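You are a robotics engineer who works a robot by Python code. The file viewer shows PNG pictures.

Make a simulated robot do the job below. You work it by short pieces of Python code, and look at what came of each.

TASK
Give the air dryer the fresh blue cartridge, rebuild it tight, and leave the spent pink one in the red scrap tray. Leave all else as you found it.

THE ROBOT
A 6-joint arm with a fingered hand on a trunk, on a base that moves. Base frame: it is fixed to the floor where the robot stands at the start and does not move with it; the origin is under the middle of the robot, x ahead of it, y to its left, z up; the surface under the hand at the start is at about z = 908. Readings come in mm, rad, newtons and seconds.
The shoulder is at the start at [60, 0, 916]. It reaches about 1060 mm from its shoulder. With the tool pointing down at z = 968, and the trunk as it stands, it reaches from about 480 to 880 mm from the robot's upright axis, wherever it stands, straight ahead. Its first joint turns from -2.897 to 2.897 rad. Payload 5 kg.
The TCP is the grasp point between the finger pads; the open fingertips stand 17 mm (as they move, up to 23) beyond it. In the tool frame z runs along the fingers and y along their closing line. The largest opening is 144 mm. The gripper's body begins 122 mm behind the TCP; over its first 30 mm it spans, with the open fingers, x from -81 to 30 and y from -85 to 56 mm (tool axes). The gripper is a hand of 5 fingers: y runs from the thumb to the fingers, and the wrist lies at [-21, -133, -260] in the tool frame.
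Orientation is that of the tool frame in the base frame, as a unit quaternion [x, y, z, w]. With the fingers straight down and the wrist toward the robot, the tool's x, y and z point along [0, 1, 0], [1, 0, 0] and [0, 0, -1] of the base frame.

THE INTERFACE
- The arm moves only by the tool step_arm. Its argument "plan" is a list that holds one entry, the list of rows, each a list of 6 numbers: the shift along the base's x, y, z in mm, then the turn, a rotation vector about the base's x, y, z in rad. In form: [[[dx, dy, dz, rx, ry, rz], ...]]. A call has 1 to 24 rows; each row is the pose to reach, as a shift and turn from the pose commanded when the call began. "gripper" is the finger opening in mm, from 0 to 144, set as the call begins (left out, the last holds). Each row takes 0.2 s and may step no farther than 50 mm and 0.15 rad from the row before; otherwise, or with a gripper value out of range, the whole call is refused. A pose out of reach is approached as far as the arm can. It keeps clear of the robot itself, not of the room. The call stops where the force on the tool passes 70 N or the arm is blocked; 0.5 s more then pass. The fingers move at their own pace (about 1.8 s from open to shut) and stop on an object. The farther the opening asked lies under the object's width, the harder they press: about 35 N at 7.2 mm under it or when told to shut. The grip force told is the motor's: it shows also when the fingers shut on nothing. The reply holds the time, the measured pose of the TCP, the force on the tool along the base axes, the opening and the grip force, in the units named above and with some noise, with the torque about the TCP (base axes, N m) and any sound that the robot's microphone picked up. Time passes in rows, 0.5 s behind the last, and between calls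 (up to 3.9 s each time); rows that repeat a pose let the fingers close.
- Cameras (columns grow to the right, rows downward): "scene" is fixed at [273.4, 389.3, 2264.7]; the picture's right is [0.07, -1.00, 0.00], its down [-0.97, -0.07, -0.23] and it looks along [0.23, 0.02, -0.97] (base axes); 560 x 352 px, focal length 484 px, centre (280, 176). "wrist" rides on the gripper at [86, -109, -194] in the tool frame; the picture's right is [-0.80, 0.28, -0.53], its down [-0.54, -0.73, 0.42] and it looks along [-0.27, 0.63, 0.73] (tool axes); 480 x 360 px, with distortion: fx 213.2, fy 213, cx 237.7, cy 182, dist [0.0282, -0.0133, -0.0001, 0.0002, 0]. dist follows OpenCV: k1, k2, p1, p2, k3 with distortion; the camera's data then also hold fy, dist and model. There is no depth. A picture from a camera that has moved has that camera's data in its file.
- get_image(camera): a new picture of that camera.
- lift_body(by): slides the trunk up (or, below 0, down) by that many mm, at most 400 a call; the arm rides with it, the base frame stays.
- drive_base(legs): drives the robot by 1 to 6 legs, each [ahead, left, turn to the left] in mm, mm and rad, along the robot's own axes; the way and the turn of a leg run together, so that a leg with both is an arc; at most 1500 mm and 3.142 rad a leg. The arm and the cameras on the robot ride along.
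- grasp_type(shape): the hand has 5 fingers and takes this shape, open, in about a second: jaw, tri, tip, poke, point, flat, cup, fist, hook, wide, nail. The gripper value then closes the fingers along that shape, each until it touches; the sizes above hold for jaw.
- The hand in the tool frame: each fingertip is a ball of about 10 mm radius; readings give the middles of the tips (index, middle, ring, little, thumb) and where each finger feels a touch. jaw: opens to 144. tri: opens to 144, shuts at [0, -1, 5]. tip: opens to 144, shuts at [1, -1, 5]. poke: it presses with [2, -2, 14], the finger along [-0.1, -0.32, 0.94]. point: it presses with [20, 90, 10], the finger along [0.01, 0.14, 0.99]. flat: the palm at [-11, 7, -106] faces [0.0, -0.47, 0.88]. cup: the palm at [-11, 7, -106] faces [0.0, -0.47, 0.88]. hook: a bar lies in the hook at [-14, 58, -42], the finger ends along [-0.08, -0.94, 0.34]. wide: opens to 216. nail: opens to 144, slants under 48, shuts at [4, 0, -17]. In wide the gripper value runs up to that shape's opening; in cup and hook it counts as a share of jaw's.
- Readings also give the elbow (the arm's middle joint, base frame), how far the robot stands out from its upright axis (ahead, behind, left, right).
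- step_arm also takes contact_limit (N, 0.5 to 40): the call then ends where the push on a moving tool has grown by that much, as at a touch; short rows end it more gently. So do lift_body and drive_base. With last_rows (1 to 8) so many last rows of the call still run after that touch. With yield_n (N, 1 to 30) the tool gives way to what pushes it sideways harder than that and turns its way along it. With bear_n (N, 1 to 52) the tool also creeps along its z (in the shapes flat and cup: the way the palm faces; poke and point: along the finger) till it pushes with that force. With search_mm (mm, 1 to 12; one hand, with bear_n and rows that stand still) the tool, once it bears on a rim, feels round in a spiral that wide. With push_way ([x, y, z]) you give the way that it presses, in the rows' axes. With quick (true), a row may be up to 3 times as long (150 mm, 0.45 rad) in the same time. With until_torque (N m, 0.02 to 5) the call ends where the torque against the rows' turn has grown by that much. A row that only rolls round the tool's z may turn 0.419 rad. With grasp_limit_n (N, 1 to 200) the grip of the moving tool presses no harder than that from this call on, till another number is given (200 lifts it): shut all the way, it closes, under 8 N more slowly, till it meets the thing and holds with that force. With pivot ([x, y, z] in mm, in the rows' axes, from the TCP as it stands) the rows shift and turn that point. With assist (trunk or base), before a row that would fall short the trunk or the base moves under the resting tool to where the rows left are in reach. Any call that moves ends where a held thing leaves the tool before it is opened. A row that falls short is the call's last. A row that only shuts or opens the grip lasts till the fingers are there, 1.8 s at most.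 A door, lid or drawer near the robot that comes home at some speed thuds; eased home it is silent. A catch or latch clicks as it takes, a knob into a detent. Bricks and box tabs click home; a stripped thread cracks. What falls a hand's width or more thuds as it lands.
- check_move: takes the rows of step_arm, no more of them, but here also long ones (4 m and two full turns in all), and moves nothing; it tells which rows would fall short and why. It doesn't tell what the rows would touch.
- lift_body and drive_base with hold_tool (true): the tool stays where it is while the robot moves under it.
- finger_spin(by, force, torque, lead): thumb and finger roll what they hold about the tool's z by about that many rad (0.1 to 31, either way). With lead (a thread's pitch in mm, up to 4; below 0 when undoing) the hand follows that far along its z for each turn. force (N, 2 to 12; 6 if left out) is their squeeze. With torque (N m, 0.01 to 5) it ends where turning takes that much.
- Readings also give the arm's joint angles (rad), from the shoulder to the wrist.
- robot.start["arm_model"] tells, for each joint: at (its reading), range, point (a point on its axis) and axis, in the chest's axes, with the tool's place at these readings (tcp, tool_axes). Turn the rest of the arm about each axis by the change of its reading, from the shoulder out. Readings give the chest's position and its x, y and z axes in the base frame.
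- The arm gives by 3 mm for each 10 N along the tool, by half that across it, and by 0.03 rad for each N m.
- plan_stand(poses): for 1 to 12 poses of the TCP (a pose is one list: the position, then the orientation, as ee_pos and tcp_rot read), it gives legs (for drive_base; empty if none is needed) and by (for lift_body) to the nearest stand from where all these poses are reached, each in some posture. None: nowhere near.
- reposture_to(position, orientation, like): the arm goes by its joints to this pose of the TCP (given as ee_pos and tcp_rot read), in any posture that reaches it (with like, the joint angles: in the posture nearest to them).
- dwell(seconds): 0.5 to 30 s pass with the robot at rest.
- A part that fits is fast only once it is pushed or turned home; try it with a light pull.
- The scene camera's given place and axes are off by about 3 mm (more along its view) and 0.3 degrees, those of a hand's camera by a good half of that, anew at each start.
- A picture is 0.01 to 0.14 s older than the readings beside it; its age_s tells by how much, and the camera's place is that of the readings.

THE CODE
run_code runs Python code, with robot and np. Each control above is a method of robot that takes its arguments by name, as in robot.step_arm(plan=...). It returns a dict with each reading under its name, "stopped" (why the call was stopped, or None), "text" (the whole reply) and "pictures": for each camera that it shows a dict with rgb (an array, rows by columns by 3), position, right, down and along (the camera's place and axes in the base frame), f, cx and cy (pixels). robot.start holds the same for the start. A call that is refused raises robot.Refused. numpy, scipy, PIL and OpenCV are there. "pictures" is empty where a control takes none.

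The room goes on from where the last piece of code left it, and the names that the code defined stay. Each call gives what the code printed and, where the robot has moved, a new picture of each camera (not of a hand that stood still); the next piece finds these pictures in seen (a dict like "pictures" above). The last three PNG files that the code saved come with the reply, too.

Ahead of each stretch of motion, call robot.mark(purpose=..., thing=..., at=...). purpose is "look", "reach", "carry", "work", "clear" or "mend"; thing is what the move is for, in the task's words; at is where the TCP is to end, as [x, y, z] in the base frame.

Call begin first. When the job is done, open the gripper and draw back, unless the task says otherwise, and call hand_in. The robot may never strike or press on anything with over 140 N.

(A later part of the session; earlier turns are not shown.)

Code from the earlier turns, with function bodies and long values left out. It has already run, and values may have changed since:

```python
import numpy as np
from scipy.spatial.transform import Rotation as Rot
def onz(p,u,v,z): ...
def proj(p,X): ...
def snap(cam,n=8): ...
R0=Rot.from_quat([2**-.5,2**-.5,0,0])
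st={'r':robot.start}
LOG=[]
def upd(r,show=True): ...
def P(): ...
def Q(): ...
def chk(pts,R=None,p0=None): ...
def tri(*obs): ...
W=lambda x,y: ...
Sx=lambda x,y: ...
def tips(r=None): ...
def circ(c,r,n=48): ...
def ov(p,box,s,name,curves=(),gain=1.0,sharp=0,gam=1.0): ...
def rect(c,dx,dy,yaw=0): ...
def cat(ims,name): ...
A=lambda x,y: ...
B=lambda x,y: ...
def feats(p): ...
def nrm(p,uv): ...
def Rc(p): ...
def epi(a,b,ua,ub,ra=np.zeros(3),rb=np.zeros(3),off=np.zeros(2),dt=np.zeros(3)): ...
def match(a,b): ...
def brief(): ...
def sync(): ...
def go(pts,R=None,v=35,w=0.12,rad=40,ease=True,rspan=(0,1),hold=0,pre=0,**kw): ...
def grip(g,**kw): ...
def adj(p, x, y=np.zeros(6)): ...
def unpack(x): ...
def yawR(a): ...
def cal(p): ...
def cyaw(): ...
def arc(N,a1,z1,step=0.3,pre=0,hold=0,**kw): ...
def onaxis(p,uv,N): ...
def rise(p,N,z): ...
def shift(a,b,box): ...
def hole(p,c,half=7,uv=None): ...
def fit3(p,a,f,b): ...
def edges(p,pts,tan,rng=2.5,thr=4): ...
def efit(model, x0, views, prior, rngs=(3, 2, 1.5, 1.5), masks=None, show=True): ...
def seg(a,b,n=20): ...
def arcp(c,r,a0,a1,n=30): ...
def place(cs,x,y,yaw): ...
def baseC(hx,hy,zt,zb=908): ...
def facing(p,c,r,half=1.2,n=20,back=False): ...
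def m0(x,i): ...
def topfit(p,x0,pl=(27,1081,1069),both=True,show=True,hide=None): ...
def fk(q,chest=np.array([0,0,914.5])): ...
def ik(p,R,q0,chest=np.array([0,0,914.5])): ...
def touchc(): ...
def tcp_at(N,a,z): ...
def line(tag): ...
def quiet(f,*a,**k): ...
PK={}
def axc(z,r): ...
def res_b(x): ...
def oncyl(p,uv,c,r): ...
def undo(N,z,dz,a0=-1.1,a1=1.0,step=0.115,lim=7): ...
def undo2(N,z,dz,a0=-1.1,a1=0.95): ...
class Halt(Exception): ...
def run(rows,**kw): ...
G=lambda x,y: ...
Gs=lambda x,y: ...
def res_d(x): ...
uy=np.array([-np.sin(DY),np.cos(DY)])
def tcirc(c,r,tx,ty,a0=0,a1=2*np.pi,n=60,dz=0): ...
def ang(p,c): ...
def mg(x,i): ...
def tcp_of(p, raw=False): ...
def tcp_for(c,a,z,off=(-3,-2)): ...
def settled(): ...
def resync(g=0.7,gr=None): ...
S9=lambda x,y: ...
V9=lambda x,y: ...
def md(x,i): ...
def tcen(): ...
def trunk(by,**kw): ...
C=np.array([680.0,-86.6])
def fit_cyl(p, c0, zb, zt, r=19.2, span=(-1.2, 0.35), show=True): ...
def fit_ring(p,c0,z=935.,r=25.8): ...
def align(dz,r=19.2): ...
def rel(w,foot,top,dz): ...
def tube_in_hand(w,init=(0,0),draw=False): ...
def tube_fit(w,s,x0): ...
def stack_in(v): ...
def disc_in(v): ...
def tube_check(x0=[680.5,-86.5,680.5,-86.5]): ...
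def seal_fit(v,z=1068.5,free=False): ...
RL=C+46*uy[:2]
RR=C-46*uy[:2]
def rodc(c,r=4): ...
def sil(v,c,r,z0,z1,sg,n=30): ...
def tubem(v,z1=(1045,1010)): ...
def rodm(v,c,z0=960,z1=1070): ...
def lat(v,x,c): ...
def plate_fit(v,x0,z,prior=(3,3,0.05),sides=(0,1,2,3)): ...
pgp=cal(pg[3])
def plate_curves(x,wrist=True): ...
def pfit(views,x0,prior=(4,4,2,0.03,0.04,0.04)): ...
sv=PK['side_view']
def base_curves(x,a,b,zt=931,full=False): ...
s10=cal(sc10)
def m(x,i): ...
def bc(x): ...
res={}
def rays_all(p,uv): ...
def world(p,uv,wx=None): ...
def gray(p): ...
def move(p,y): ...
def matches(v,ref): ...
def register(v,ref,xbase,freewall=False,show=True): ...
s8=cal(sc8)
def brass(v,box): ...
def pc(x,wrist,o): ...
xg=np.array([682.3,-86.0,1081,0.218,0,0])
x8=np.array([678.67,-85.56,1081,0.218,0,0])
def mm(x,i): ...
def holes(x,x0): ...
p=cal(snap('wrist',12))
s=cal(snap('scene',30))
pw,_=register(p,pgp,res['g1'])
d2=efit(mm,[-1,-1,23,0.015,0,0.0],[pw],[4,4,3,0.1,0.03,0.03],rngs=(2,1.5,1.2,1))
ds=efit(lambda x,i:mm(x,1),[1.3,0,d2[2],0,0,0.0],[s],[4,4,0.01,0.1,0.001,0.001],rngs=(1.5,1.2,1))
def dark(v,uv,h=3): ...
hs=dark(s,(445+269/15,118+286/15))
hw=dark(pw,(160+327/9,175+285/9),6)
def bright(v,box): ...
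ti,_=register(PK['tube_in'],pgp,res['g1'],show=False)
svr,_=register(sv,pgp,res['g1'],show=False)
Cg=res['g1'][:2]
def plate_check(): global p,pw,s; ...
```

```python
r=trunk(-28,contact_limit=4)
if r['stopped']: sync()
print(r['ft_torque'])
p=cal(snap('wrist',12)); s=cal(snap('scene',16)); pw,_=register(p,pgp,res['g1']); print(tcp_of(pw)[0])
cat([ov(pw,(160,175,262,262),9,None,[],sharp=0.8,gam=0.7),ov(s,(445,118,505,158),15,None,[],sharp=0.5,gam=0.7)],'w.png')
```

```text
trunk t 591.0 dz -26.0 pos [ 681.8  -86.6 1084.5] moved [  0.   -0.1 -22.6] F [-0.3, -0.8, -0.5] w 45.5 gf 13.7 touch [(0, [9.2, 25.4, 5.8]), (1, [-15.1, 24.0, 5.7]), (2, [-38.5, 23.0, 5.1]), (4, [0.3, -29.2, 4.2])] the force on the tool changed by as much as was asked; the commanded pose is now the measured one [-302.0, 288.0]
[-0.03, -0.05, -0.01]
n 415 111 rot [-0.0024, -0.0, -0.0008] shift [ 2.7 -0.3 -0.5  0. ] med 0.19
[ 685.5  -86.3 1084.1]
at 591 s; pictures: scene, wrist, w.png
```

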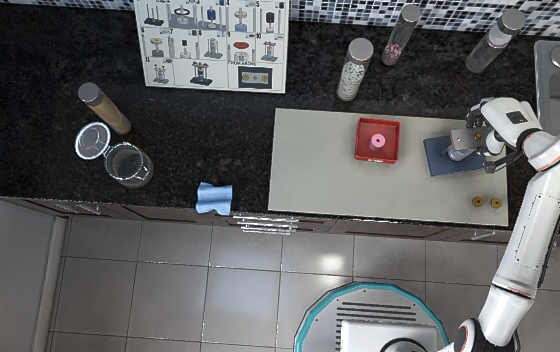

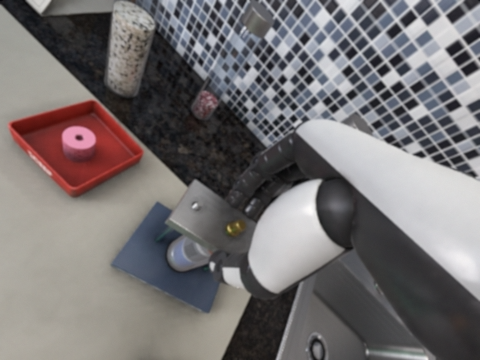

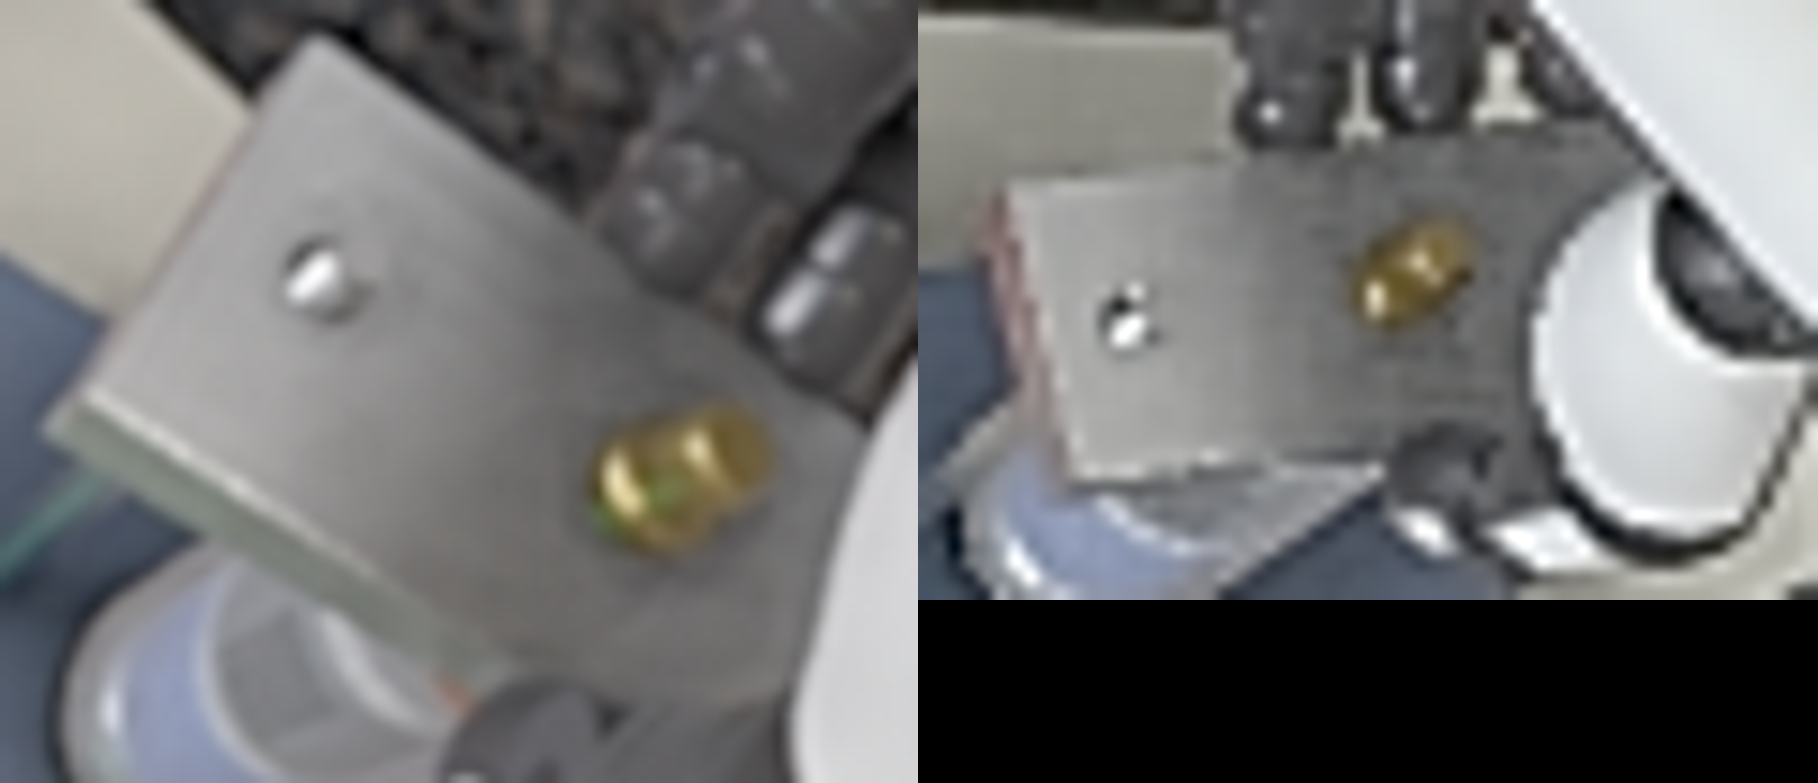

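```python
st['cp'],st['cq']=np.array([682.0,-86.3,1083.5]),settled()[1]
robot.mark(purpose='clear',thing='top plate',at=[675,-91,1138])
r=grip(76)
r=go([[682,-86.3,1118],[672,-93,1138]],v=20,rad=15)
p=cal(snap('wrist',12)); s=cal(snap('scene',24))
cat([ov(p,(130,185,270,305),6,None,[],sharp=0.8,gam=0.7),ov(s,(445,118,505,165),15,None,[],sharp=0.5,gam=0.8)],'w.png')
ov(s,(130,0,292,97),9,'w2.png',[],sharp=0.6)
for r_ in LOG[:45]: print(r_['t'],r_['ee_pos'],round((Rot.from_quat(r_['tcp_rot'])*R0.inv()).as_rotvec()[2],2),r_['ft_torque'],r_['finger_force'],r_['stopped'],{k:v for k,v in r_.items() if k not in robot.start and k not in('stopped','text','touch')})
```

```text
t 592.5 pos [ 681.7  -86.5 1084.3] err [-0.3 -0.2  0.8] rv [-0.004, -0.001, 0.254] F [0.15, -0.22, 0.06] T [0.0, -0.01, 0.02] w 75.3 gf 0.0 touch []  {}
t 593.8 pos [ 670.   -93.3 1137.6] err [-2.  -0.3 -0.4] rv [-0.003, -0.003, 0.254] F [-0.9, 0.9, 0.2] T [0.03, -0.01, 0.01] w 75.3 gf 0.1 touch []  {}
0.9 [532.4, 80.3, 1031.4] -0.0 [0.0, 0.0, -0.01] 0.0 None {}
3.5 [554.0, -135.9, 1140.7] 0.0 [-0.02, 0.02, 0.0] 0.0 None {"joints allow a turn about the tool's z of": [1.92, -1.396]}
5.3 [670.1, -139.9, 1119.4] 0.0 [-0.03, 0.0, 0.0] 0.1 None {"joints allow a turn about the tool's z of": [1.571, -0.873]}
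6.7 [671.3, -136.8, 1096.5] 0.0 [0.02, 0.02, -0.02] 0.0 None {"joints allow a turn about the tool's z of": [1.745, -1.047]}
8.0 [667.9, -138.7, 1095.7] 0.0 [0.02, 0.11, 0.0] 5.5 None {'mean force': [0.12, 0.17, 0.11], "joints allow a turn about the tool's z of": [1.745, -1.047]}
74.0 [664.1, -138.7, 1101.2] 0.69 [0.01, 0.01, 0.03] 0.1 None {'mean force': [0.27, 0.29, -0.21], 'fingers rolled': -5.498, 'strokes': 6}
77.7 [668.3, -138.7, 1098.1] -1.0 [0.01, -0.03, -0.03] 0.1 None {"joints allow a turn about the tool's z of": [0.698, -2.094]}
79.0 [668.4, -138.9, 1097.6] -1.0 [-0.03, 0.0, -0.02] 7.9 None {'mean force': [0.16, 0.02, 0.04], "joints allow a turn about the tool's z of": [0.698, -2.094]}
81.3 [667.0, -138.0, 1099.2] 1.0 [-0.03, 0.03, -0.05] 7.8 None {"joints allow a turn about the tool's z of": [2.793, 0.0]}
85.4 [667.4, -138.6, 1098.4] -1.0 [0.05, 0.03, 0.0] 0.0 None {"joints allow a turn about the tool's z of": [0.698, -2.094]}
86.9 [669.3, -139.6, 1097.7] -1.0 [0.09, 0.06, -0.02] 7.8 None {'mean force': [-0.26, 0.23, 2.32], "joints allow a turn about the tool's z of": [0.698, -2.094]}
88.9 [671.0, -151.7, 1100.8] 0.34 [-0.11, -0.07, -0.11] 8.2 stopped in row 8: the held thing left the tool; the commanded pose is now the measured one {"joints allow a turn about the tool's z of": [2.094, -0.698], 'stopped in row 8': 'the held thing left the tool; the commanded pose is now the measured one'}
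92.5 [671.6, -152.5, 1101.5] 0.35 [0.01, -0.02, -0.01] 0.1 None {'mean force': [0.42, -0.55, 0.2], "joints allow a turn about the tool's z of": [2.094, -0.698]}
95.4 [667.4, -131.1, 1103.8] -0.89 [0.03, 0.0, -0.01] 0.0 None {"joints allow a turn about the tool's z of": [0.873, -1.92]}
97.3 [667.8, -131.2, 1103.5] -0.89 [0.02, 0.03, -0.03] 5.8 None {'mean force': [0.48, -0.3, -0.13], "joints allow a turn about the tool's z of": [0.873, -1.92]}
99.2 [668.6, -135.0, 1100.5] -0.9 [0.02, 0.01, -0.01] 0.0 None {"joints allow a turn about the tool's z of": [0.873, -1.92]}
100.7 [668.7, -134.9, 1100.4] -0.9 [-0.02, -0.01, 0.0] 6.1 None {'mean force': [-0.11, -0.07, 0.02], "joints allow a turn about the tool's z of": [0.873, -1.92]}
105.9 [667.8, -135.0, 1100.0] 0.9 [-0.01, 0.01, -0.05] 5.9 stopped in row 21: the force on the tool changed by as much as was asked; the commanded pose now lies on the row's line, as far along as the tool got {"joints allow a turn about the tool's z of": [2.618, -0.175], 'stopped in row 21': "the force on the tool changed by as much as was asked; the commanded pose now lies on the row's line, as far along as the tool got"}
110.5 [669.1, -136.6, 1100.1] -0.9 [0.02, -0.01, -0.02] 0.1 None {"joints allow a turn about the tool's z of": [0.873, -1.92]}
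112.0 [668.8, -136.9, 1100.2] -0.9 [-0.01, -0.04, 0.01] 5.8 None {'mean force': [-0.28, 0.08, -0.15], "joints allow a turn about the tool's z of": [0.873, -1.92]}
116.6 [668.9, -134.5, 1101.1] 0.9 [0.02, 0.01, -0.03] 5.5 None {"joints allow a turn about the tool's z of": [2.618, -0.175]}
121.0 [669.4, -135.6, 1101.1] -0.9 [-0.02, 0.0, 0.01] 0.1 None {"joints allow a turn about the tool's z of": [0.873, -1.92]}
122.7 [669.5, -135.8, 1101.3] -0.9 [0.01, 0.0, -0.02] 6.2 None {'mean force': [0.44, 0.04, 0.08], "joints allow a turn about the tool's z of": [0.873, -1.92]}
127.4 [668.1, -133.9, 1100.4] 0.9 [0.05, 0.01, -0.01] 5.2 None {"joints allow a turn about the tool's z of": [2.618, -0.175]}
131.7 [670.0, -135.8, 1101.2] -0.9 [-0.01, 0.01, -0.02] 0.0 None {"joints allow a turn about the tool's z of": [0.873, -1.92]}
133.0 [669.8, -135.8, 1101.0] -0.9 [-0.02, 0.02, -0.04] 6.2 None {'mean force': [-0.01, 0.06, 0.09], "joints allow a turn about the tool's z of": [0.873, -1.92]}
137.6 [667.7, -132.7, 1102.1] 0.9 [0.01, 0.04, -0.05] 6.0 None {"joints allow a turn about the tool's z of": [2.618, -0.175]}
141.5 [668.5, -136.7, 1100.5] -0.9 [0.01, 0.04, 0.01] 0.0 None {"joints allow a turn about the tool's z of": [0.873, -1.92]}
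143.0 [668.4, -137.1, 1100.7] -0.9 [-0.05, -0.03, 0.04] 6.7 None {'mean force': [0.0, -0.18, 0.02], "joints allow a turn about the tool's z of": [0.873, -1.92]}
147.6 [667.5, -133.0, 1101.2] 0.9 [0.04, 0.01, -0.08] 5.4 None {"joints allow a turn about the tool's z of": [2.618, -0.175]}
151.6 [671.6, -134.9, 1099.5] -1.1 [0.02, -0.04, -0.04] 0.0 None {"joints allow a turn about the tool's z of": [0.524, -2.094]}
157.6 [667.2, -132.3, 1101.6] 1.0 [0.03, 0.0, -0.01] 5.9 None {"joints allow a turn about the tool's z of": [2.793, 0.0]}
162.4 [670.0, -134.5, 1099.4] -1.1 [0.0, -0.03, -0.02] 0.0 None {"joints allow a turn about the tool's z of": [0.524, -2.094]}
168.3 [667.4, -133.1, 1101.3] 0.99 [0.02, -0.02, -0.01] 5.9 None {"joints allow a turn about the tool's z of": [2.793, 0.0]}
173.9 [668.4, -136.8, 1101.9] -1.1 [0.0, 0.01, -0.01] 0.0 None {"joints allow a turn about the tool's z of": [0.524, -2.094]}
180.1 [667.3, -133.8, 1104.1] 1.0 [-0.01, 0.01, 0.01] 2.9 None {"joints allow a turn about the tool's z of": [2.793, 0.0]}
184.2 [669.7, -134.9, 1101.2] -1.1 [0.03, -0.05, 0.0] 0.0 None {"joints allow a turn about the tool's z of": [0.524, -2.094]}
190.1 [666.5, -133.7, 1103.4] 1.0 [0.0, -0.03, -0.02] 4.5 None {"joints allow a turn about the tool's z of": [2.793, 0.0]}
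194.4 [669.1, -137.4, 1100.9] -1.1 [-0.04, 0.01, -0.03] 0.0 None {"joints allow a turn about the tool's z of": [0.524, -2.094]}
200.3 [667.1, -135.2, 1104.5] 1.0 [0.0, -0.02, 0.02] 6.0 None {"joints allow a turn about the tool's z of": [2.793, 0.0]}
201.9 [667.1, -136.0, 1123.4] 0.85 [-0.02, -0.04, 0.0] 6.2 None {"joints allow a turn about the tool's z of": [2.443, 0.0]}
205.8 [545.5, -201.4, 941.1] 0.0 [0.02, -0.01, -0.03] 6.3 None {"joints allow a turn about the tool's z of": [2.967, -1.571]}
207.5 [544.7, -201.6, 927.9] 0.0 [0.01, 0.0, -0.02] 6.1 stopped in row 6: the force on the tool changed by as much as was asked; the commanded pose now lies on the row's line, as far along as the tool got {"joints allow a turn about the tool's z of": [2.967, -1.571], 'stopped in row 6': "the force on the tool changed by as much as was asked; the commanded pose now lies on the row's line, as far along as the tool got"}
208.7 [545.6, -202.2, 924.4] 0.0 [0.01, 0.01, -0.02] 0.1 None {'mean force': [-0.68, -0.36, 2.36], "joints allow a turn about the tool's z of": [2.967, -1.571]}
213.0 [665.4, -45.1, 1111.7] -1.1 [0.0, 0.0, 0.01] 0.1 None {"joints allow a turn about the tool's z of": [0.524, -2.269]}
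at 594 s; pictures: scene, wrist, w.png, w2.png
```

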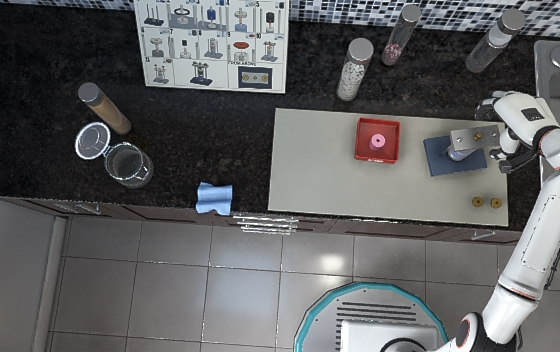

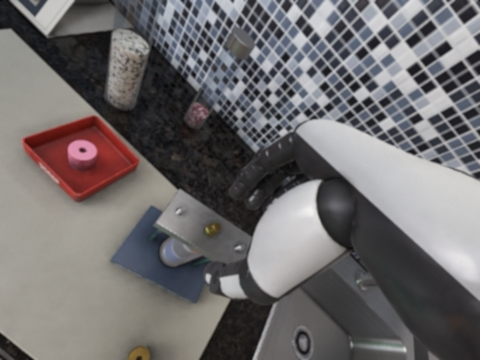

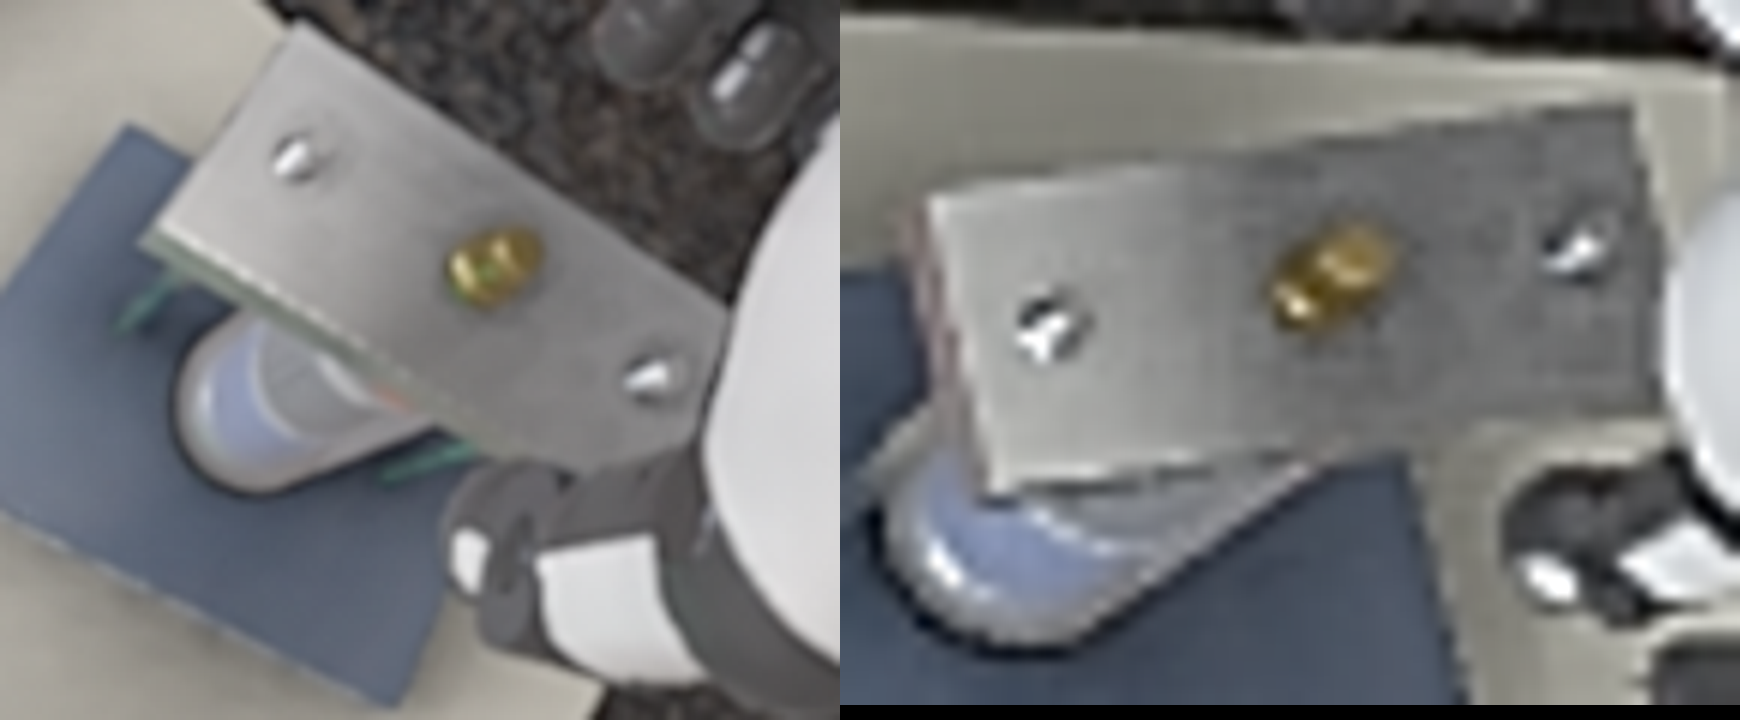

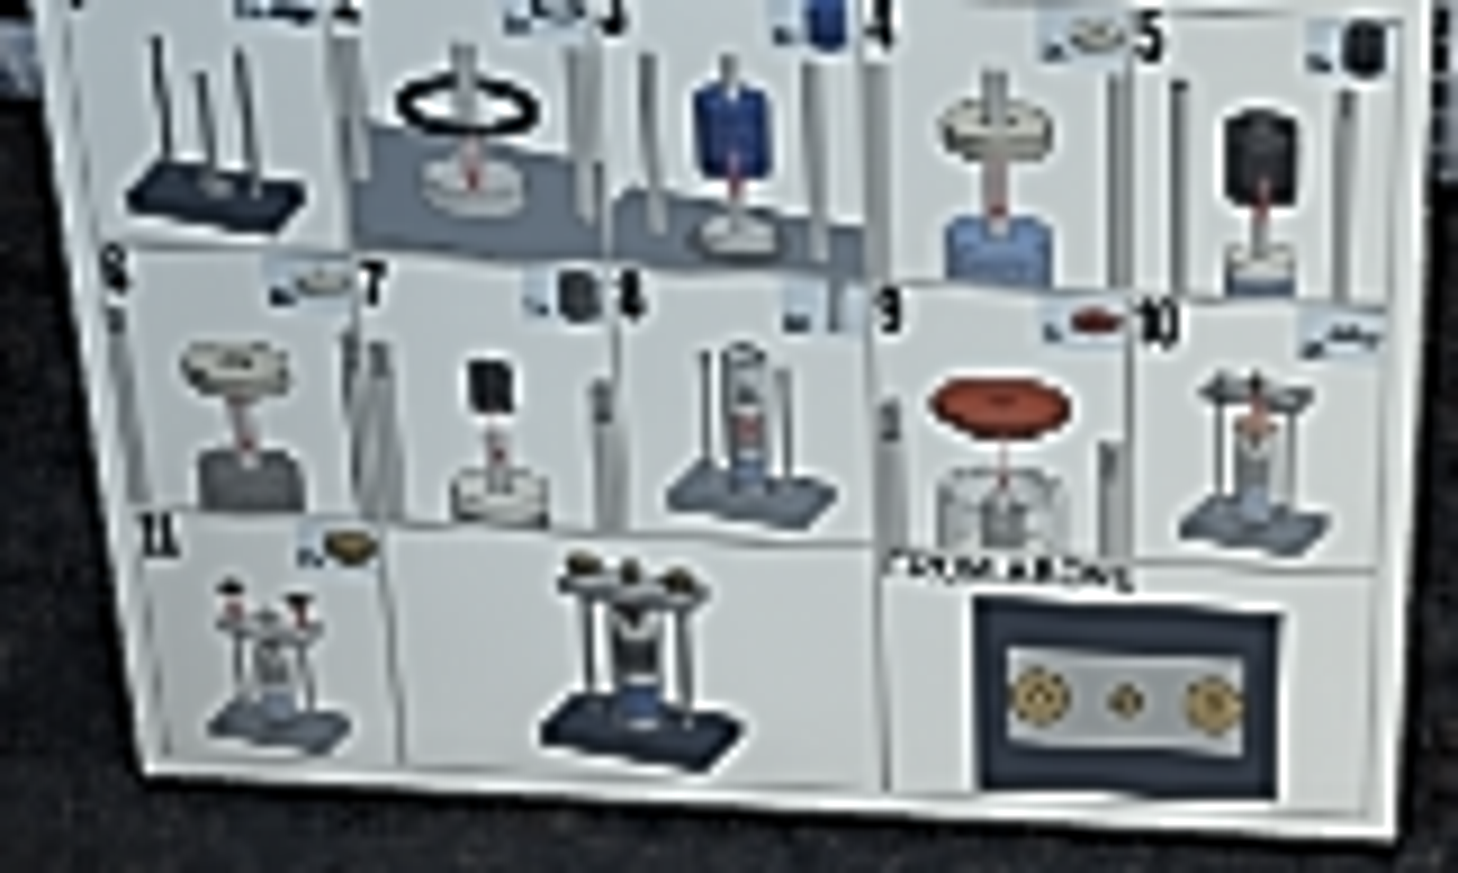

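```python
PK['plate_on']=p; PK['plate_on_s']=s
pw,_=register(p,pgp,res['g1']); PK['plate_on_reg']=pw
def m(x,i):
    q=rect([x[0],x[1],1081],2*x[3],124,x[2]); return [seg(q[8*k]+(q[8*k+7]-q[8*k])*0.05,q[8*k]+(q[8*k+7]-q[8*k])*0.95,40) for k in range(4)]
for v in (s8,s): efit(m,[679.5,-86,0.218,27],[v],[3,3,0.03,1],rngs=(1.5,1.2,1))
def nutfit(v,c,z,r=14.5,rngs=(2,1.5,1)):
    def m(x,i):
        cc=np.array([x[0],x[1],z]); a=ang(v,cc); return [arcp(cc,x[2],a+1.4,a+2*np.pi-1.4,40)]
    x=efit(m,[*c,r],[v],[3,3,0.7],rngs=rngs,show=False); return x,m(x,0)
cu=[]
for c in ([546,-150],[545.5,-202]):
    x,k=nutfit(s,c,924); print(x); cu+=k
ov(s,(466,192,508,214),30,'w2.png',cu)
for r_ in LOG:
    if r_.get('shape')=='tip' and (200<r_['t']<225 or 330<r_['t']<366): print(r_['t'],r_['ee_pos'],round((Rot.from_quat(r_['tcp_rot'])*R0.inv()).as_rotvec()[2],2),r_['width'],r_['finger_force'],[x for x in r_.get('touch',[]) if x],r_['fingertips'],r_['trunk travel left (down, up)'])
cat([ov(cal(PK[k]),(185,195,275,275),10,None,[],sharp=0.8,gam=0.8) for k in ('nutR_pic','nutL_pic')],'w.png')
```

```text
n 228 109 rot [-0.0013, 0.0032, -0.0003] shift [ 3.1  0.3 -0.1  0. ] med 0.22
fit [677.701, -85.772, 0.217, 26.23] n [145] med px 0.14
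fit [679.759, -86.114, 0.216, 28.311] n [130] med px 0.13
[ 545.8 -149.7   14.8]
[ 546.3 -201.7   14.9]
200.3 [667.1, -135.2, 1104.5] 1.0 23.1 6.0 [[0.6, 13.8, 6.2], [1.1, -15.9, 4.3]] [[-0.2, 20.3, 5.6], [-11.9, -3.3, -82.5], [-36.7, -6.6, -92.9], [-52.2, -6.7, -100.0], [-0.9, -24.0, 4.2]] [-325.0, 265.0]
201.9 [667.1, -136.0, 1123.4] 0.85 23.1 6.2 [[-0.5, 13.0, 6.4], [1.1, -16.1, 3.9]] [[-0.2, 20.3, 5.6], [-11.9, -3.3, -82.5], [-36.7, -6.6, -92.9], [-52.2, -6.7, -100.0], [-0.9, -24.0, 4.2]] [-325.0, 265.0]
205.8 [545.5, -201.4, 941.1] 0.0 22.7 6.3 [[0.0, 13.0, 5.8], [1.6, -15.9, 3.9]] [[0.2, 21.4, 6.0], [-11.9, -3.3, -82.5], [-35.9, -6.3, -92.7], [-52.2, -6.7, -100.0], [-0.9, -24.0, 4.2]] [-325.0, 265.0]
207.5 [544.7, -201.6, 927.9] 0.0 22.7 6.1 [[-0.2, 13.5, 5.9], [0.2, -16.1, 3.7]] [[0.2, 21.4, 6.0], [-11.9, -3.3, -82.5], [-35.9, -6.3, -92.7], [-52.2, -6.7, -100.0], [-0.9, -24.0, 4.2]] [-325.0, 265.0]
208.7 [545.6, -202.2, 924.4] 0.0 56.1 0.1 [[3.9, 38.5, 16.5]] [[-0.5, 37.0, 4.8], [-11.8, -5.2, -72.5], [-34.5, -8.1, -84.1], [-52.0, -11.0, -92.2], [0.2, -38.4, 4.7]] [-325.0, 265.0]
213.0 [665.4, -45.1, 1111.7] -1.1 40.4 0.1 [] [[0.1, 32.3, 6.1], [-12.4, -4.8, -67.5], [-35.7, -10.3, -79.2], [-51.6, -12.0, -88.0], [0.2, -33.4, 5.2]] [-325.0, 265.0]
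213.9 [666.8, -45.3, 1100.0] -1.1 40.4 0.0 [] [[0.1, 32.3, 6.1], [-12.4, -4.8, -67.5], [-35.7, -10.3, -79.2], [-51.6, -12.0, -88.0], [0.2, -33.4, 5.2]] [-325.0, 265.0]
215.4 [666.5, -45.7, 1100.1] -1.1 22.5 8.1 [[1.1, 13.0, 6.8], [-1.7, -17.2, 4.7]] [[1.2, 20.4, 5.9], [-11.7, -4.7, -76.5], [-35.3, -10.1, -86.3], [-51.7, -9.6, -94.7], [-0.5, -26.4, 4.1]] [-325.0, 265.0]
220.7 [664.9, -41.5, 1102.0] 0.68 24.6 3.7 [[-0.2, 14.1, 5.9], [-2.2, -16.1, 4.5]] [[0.3, 22.4, 5.4], [-11.4, -5.1, -78.9], [-35.0, -7.9, -88.4], [-52.2, -9.2, -96.8], [0.2, -25.0, 4.0]] [-325.0, 265.0]
222.2 [664.3, -41.2, 1101.4] 1.0 25.3 4.3 [[-1.1, 13.1, 5.9], [-1.7, -15.6, 6.2]] [[0.2, 21.3, 5.3], [-12.0, -4.2, -78.0], [-35.0, -7.8, -88.2], [-51.4, -9.7, -95.4], [0.2, -25.0, 4.0]] [-325.0, 265.0]
332.1 [665.8, -44.3, 1101.1] -1.1 40.2 0.1 [] [[-0.6, 31.8, 5.9], [-12.6, -6.3, -67.3], [-34.8, -9.3, -78.9], [-51.2, -12.8, -88.0], [0.0, -32.6, 3.0]] [-325.0, 265.0]
338.1 [663.4, -43.2, 1103.8] 0.95 24.6 7.0 [[-1.1, 14.0, 6.2], [-2.1, -14.8, 4.1]] [[0.1, 22.5, 6.3], [-12.3, -2.6, -84.0], [-36.2, -6.7, -93.6], [-52.9, -6.8, -100.3], [1.2, -23.6, 3.8]] [-325.0, 265.0]
338.5 [663.4, -43.1, 1103.9] 0.95 23.7 7.1 [[-0.2, 14.1, 6.3], [-1.6, -15.0, 3.6]] [[0.1, 22.5, 6.3], [-12.3, -2.6, -84.0], [-36.1, -5.7, -94.0], [-52.9, -6.8, -100.3], [0.0, -23.0, 3.9]] [-325.0, 265.0]
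343.6 [664.8, -45.9, 1101.5] -1.1 39.6 0.1 [] [[-0.4, 31.0, 5.9], [-12.0, -5.9, -66.4], [-35.1, -10.2, -79.0], [-51.5, -12.0, -88.0], [-0.1, -31.8, 3.2]] [-325.0, 265.0]
349.6 [666.3, -42.2, 1105.0] 0.95 24.6 3.6 [[-0.4, 13.3, 5.6], [-0.8, -17.1, 4.2]] [[1.1, 21.1, 5.8], [-11.6, -3.8, -83.4], [-35.6, -5.5, -92.8], [-52.5, -8.1, -99.7], [0.1, -25.1, 3.6]] [-325.0, 265.0]
350.1 [666.3, -42.2, 1104.9] 0.95 23.8 3.4 [[-1.3, 12.9, 5.8], [-1.4, -16.1, 4.3]] [[-0.3, 21.4, 6.2], [-11.8, -3.9, -78.6], [-34.7, -8.3, -88.6], [-52.4, -9.0, -97.4], [0.1, -25.1, 3.6]] [-325.0, 265.0]
351.9 [664.9, -41.0, 1124.4] 0.8 23.7 3.8 [[-2.3, 12.7, 6.1], [-1.8, -16.8, 3.6]] [[-0.3, 21.4, 6.2], [-11.8, -3.9, -78.6], [-34.7, -8.3, -88.6], [-52.4, -9.0, -97.4], [0.1, -25.1, 3.6]] [-325.0, 265.0]
355.6 [546.4, -151.8, 938.1] 0.0 24.8 3.4 [[-0.8, 12.7, 5.8], [-2.5, -16.9, 4.0]] [[0.9, 21.4, 5.9], [-11.1, -3.9, -77.4], [-34.6, -8.3, -87.1], [-52.2, -9.7, -95.9], [0.1, -25.1, 3.6]] [-325.0, 265.0]
357.0 [544.3, -148.2, 926.3] 0.0 24.8 2.8 [[1.1, 16.9, 10.5], [-2.1, -16.6, 4.2]] [[0.9, 21.4, 5.9], [-11.1, -3.9, -77.4], [-34.6, -8.3, -87.1], [-52.2, -9.7, -95.9], [0.1, -25.1, 3.6]] [-325.0, 265.0]
358.5 [544.1, -148.1, 925.8] 0.0 48.9 7.1 [[6.3, -37.2, 18.9]] [[0.1, 33.8, 5.1], [-12.0, -6.0, -68.1], [-35.4, -9.1, -79.9], [-50.8, -11.3, -89.0], [-0.2, -32.8, 4.4]] [-325.0, 265.0]
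359.3 [543.4, -148.9, 925.9] 0.0 44.0 0.0 [] [[-0.6, 31.7, 5.5], [-13.4, -6.1, -67.8], [-35.3, -10.6, -78.7], [-51.0, -11.6, -88.0], [0.2, -33.9, 4.2]] [-325.0, 265.0]
at 594 s; pictures: w2.png, w.png
```

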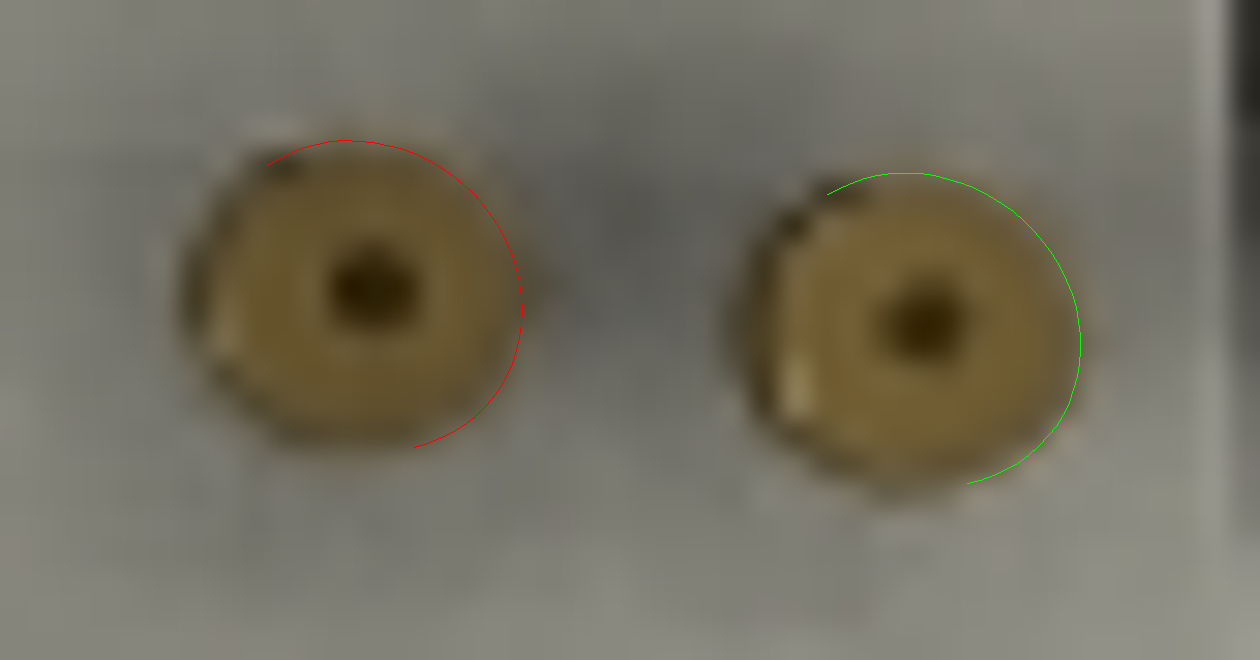

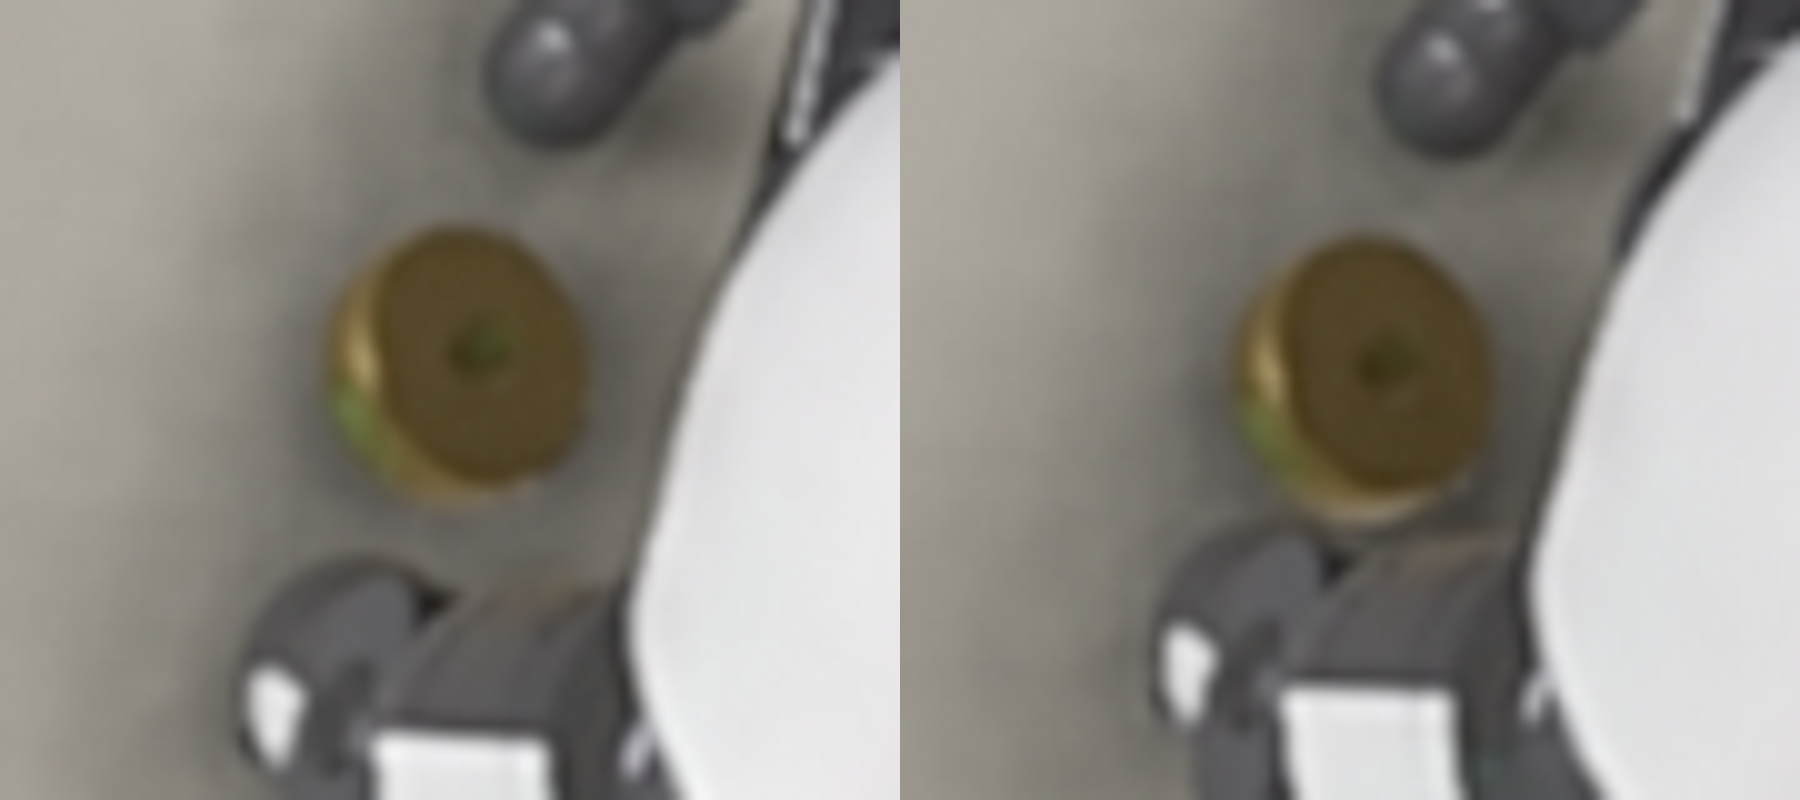

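```python
robot.mark(purpose='reach',thing='left brass nut',at=[547.3,-149.5,926])
r=upd(robot.grasp_type(shape='tip'))
r=go([[590,-128,1135],[547.3,-149.5,1065],[547.3,-149.5,948]],yawR(0),v=32,rad=50,rspan=(0.05,0.7),gripper=44,grasp_limit_n=7)
p=cal(snap('wrist',8)); t,Rt=tcp_of(p); print(t)
x,k=nutfit(p,[546,-150],924,rngs=(2.5,1.5,1)); print(x,'in tool',Rt.inv().apply(np.r_[x[:2],924]-t))
x2,k2=nutfit(p,[546,-202],924,rngs=(2.5,1.5,1)); print(x2)
cat([ov(p,(170,195,275,285),10,None,k+k2,sharp=0.8,gam=0.8)],'w.png')
```

```text
t 594.7 pos [669.8, -93.0, 1137.7] rv [-0.004, -0.001, 0.251] F [0.6, -0.9, -0.4] T [-0.02, -0.05, 0.01] w 134.0 gf 0.1 stop None
t 597.6 pos [ 547.  -148.4  946.8] err [-0.3  1.1 -1.2] rv [-0.001, 0.001, 0.0] F [0.5, -0.3, 1.0] T [0.04, 0.05, 0.02] w 43.6 gf 0.1 touch []  {}
[ 547.2 -149.   947.3]
[ 544.5 -150.9   14.1] in tool [-1.8 -2.6 23.3]
[ 546.  -202.    14.5]
at 598 s; pictures: scene, wrist, w.png
```

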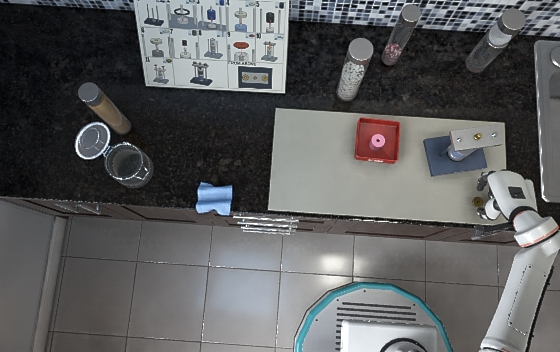

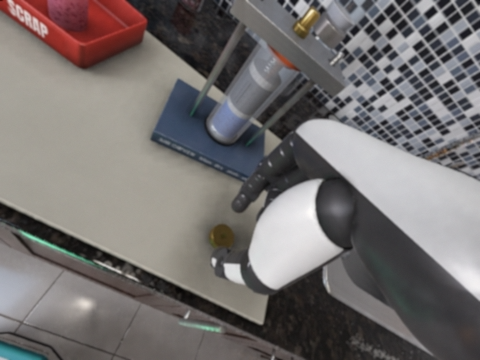

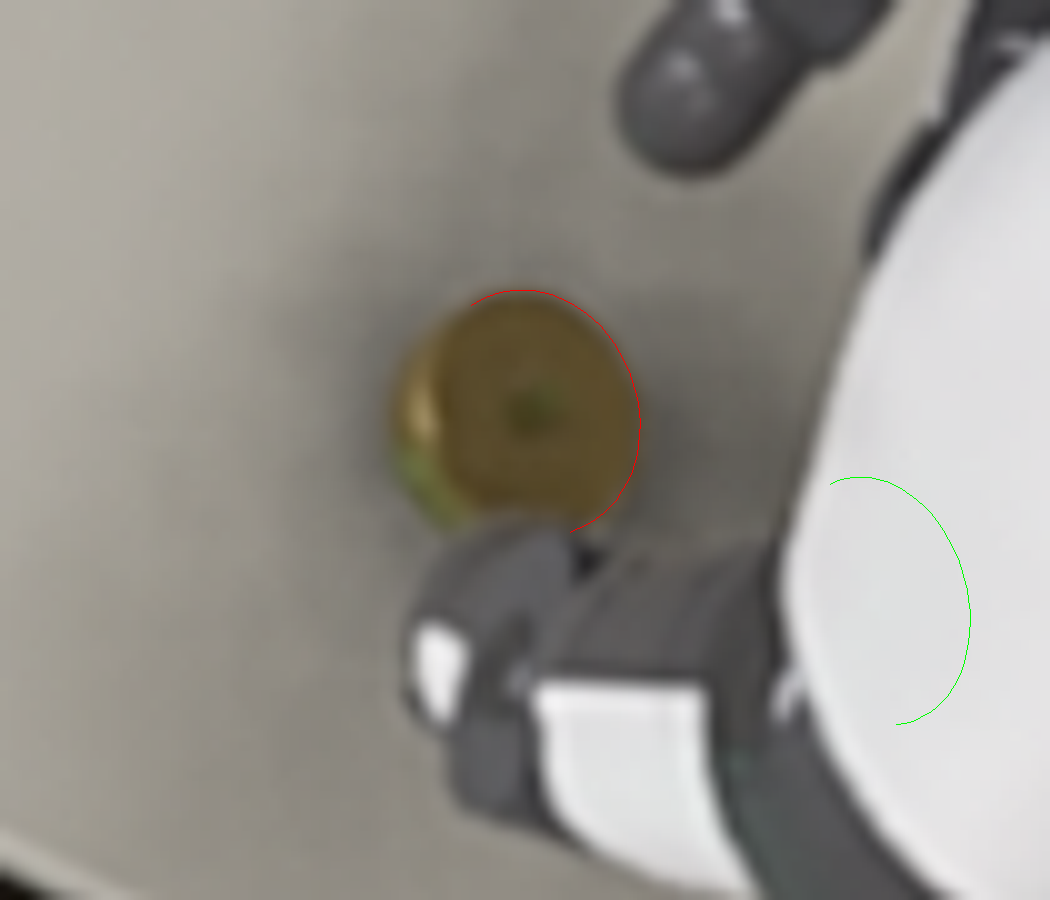

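```python
ov(cal(snap('wrist',12)),(190,0,380,150),7,'w2.png',[],sharp=1.0,gam=0.8)
r=go([[546.4,-150.8,926.9]],v=9)
print(settled()[0])
r=grip(0,grasp_limit_n=7)
p=cal(snap('wrist',8)); t,Rt=tcp_of(p); print(t,touchc())
PK['nutL_grasp']=p
cat([ov(p,(185,195,275,275),10,None,[],sharp=0.8,gam=0.8)],'w.png')
```

```text
t 598.6 pos [ 545.9 -150.8  928. ] err [-0.5  0.   1.1] rv [-0.003, 0.0, 0.0] F [-0.9, -0.7, 0.9] T [-0.03, 0.03, -0.01] w 43.6 gf 0.1 touch []  {}
[ 546.4 -150.4  926.6]
t 600.9 pos [ 546.2 -150.7  928.2] err [-0.2  0.1  1.3] rv [-0.003, 0.0, 0.0] F [-0.19, 0.21, 0.06] T [0.02, 0.01, -0.03] w 22.6 gf 7.3 touch [(0, [0.5, 13.7, 6.4]), (4, [-0.9, -16.1, 4.1])]  {}
[ 546.7 -150.3  926.8] (array([-0.2, -1.2,  5.2]), array([ 545. , -150.9,  923. ]))
at 601 s; pictures: scene, wrist, w2.png, w.png
```

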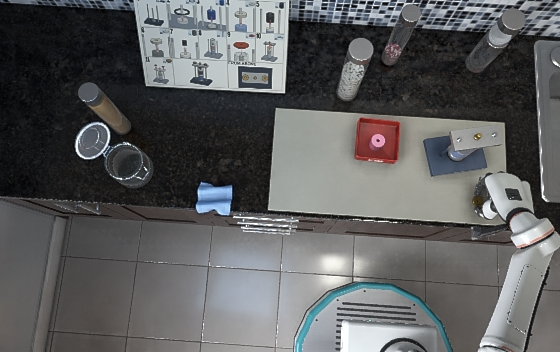

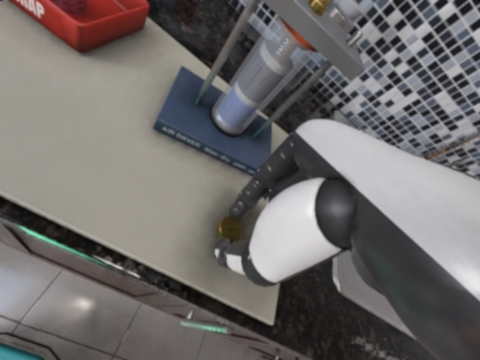

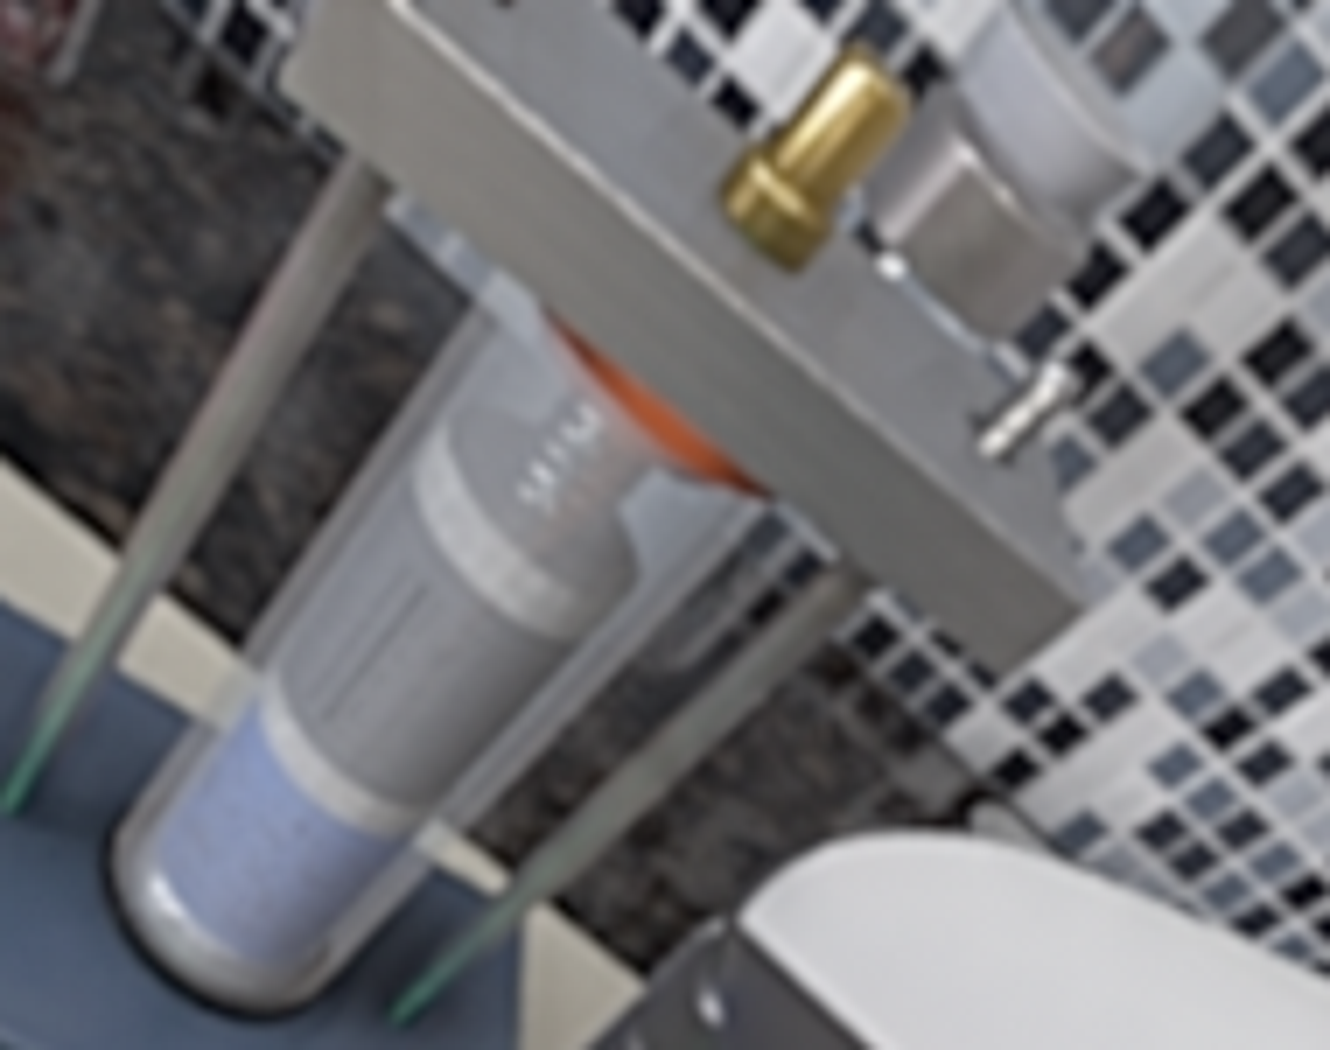

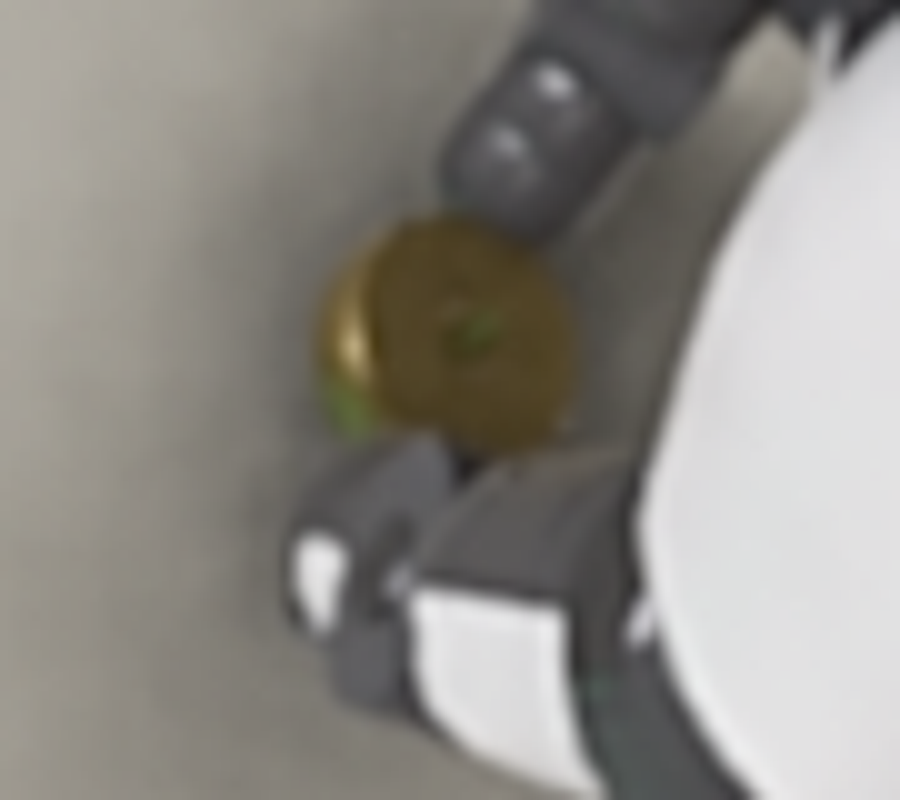

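```python
def rowto(pt,a): return [float(x) for x in np.r_[np.array(pt)-st['cp'],(yawR(a)*st['cq'].inv()).as_rotvec()]]
for N in (RL,RR):
    rows=[rowto([600,-130,1135],0.2),rowto([*N,1120],0.3)]+[rowto([*N,1101],a) for a in (0.6,0.8,0.9,1.0,1.1,1.2,1.3,1.4,0.5,-0.3,-0.9,-1.0)]
    print(robot.check_move(plan=[rows])['text'])
print(st['r']['text'])
```

```text
would fall short: row 9, 10 (row 9: the arm is stretched; short by 1.0 mm and 0.087 rad; another posture of the arm reaches the last pose; with assist the robot looks for a place from which the rows are in reach)
fingertips at the last pose, as now bent (base frame): [[682.0, -61.0, 1095.0], [658.0, -45.0, 1183.0], [636.0, -55.0, 1193.0], [622.0, -63.0, 1201.0], [657.0, -22.0, 1097.0]]
would fall short: row 6, 7, 8, 9, 10, 11 (row 6: the arm is stretched; short by 2.0 mm and 0.14 rad; another posture of the arm reaches the last pose; with assist the robot looks for a place from which the rows are in reach)
fingertips at the last pose, as now bent (base frame): [[702.0, -151.0, 1095.0], [678.0, -135.0, 1183.0], [655.0, -145.0, 1193.0], [642.0, -153.0, 1201.0], [677.0, -112.0, 1097.0]]
t: 600.9
ee_pos: [546.2, -150.7, 928.2]
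tcp_rot: [0.707, 0.707, -0.001, 0.001]
ft_force: [0.0, -0.4, 0.7]
mean force: [-0.19, 0.21, 0.06]
ft_torque: [0.02, 0.01, -0.03]
width: 22.6
finger_force: 7.3
shape: tip
fingertips: [[0.2, 21.5, 5.4], [-12.3, -3.8, -82.0], [-36.3, -8.0, -92.5], [-51.9, -9.0, -100.7], [0.7, -23.9, 4.6]]
touch: [[0.5, 13.7, 6.4], -, -, -, [-0.9, -16.1, 4.1]]
joint angles: [0.452, -0.154, 0.0, 1.962, 0.143, 0.902, -0.888]
elbow: [47.8, 4.6, 1247.3]
joints allow a turn about the tool's z of: [2.793, -1.571]
trunk travel left (down, up): [-302.0, 288.0]
robot x, y, heading: [-0.2, 0.7, 0.001]
stands out: [608.0, 319.0, 319.0, 319.0]
chest position: [0.6, 0.7, 891.2]
chest axes: [[1.0, 0.0, -0.0004], [0.0, 1.0, -0.0001], [0.0004, 0.0001, 1.0]]
at 601 s; pictures: scene, wrist
```

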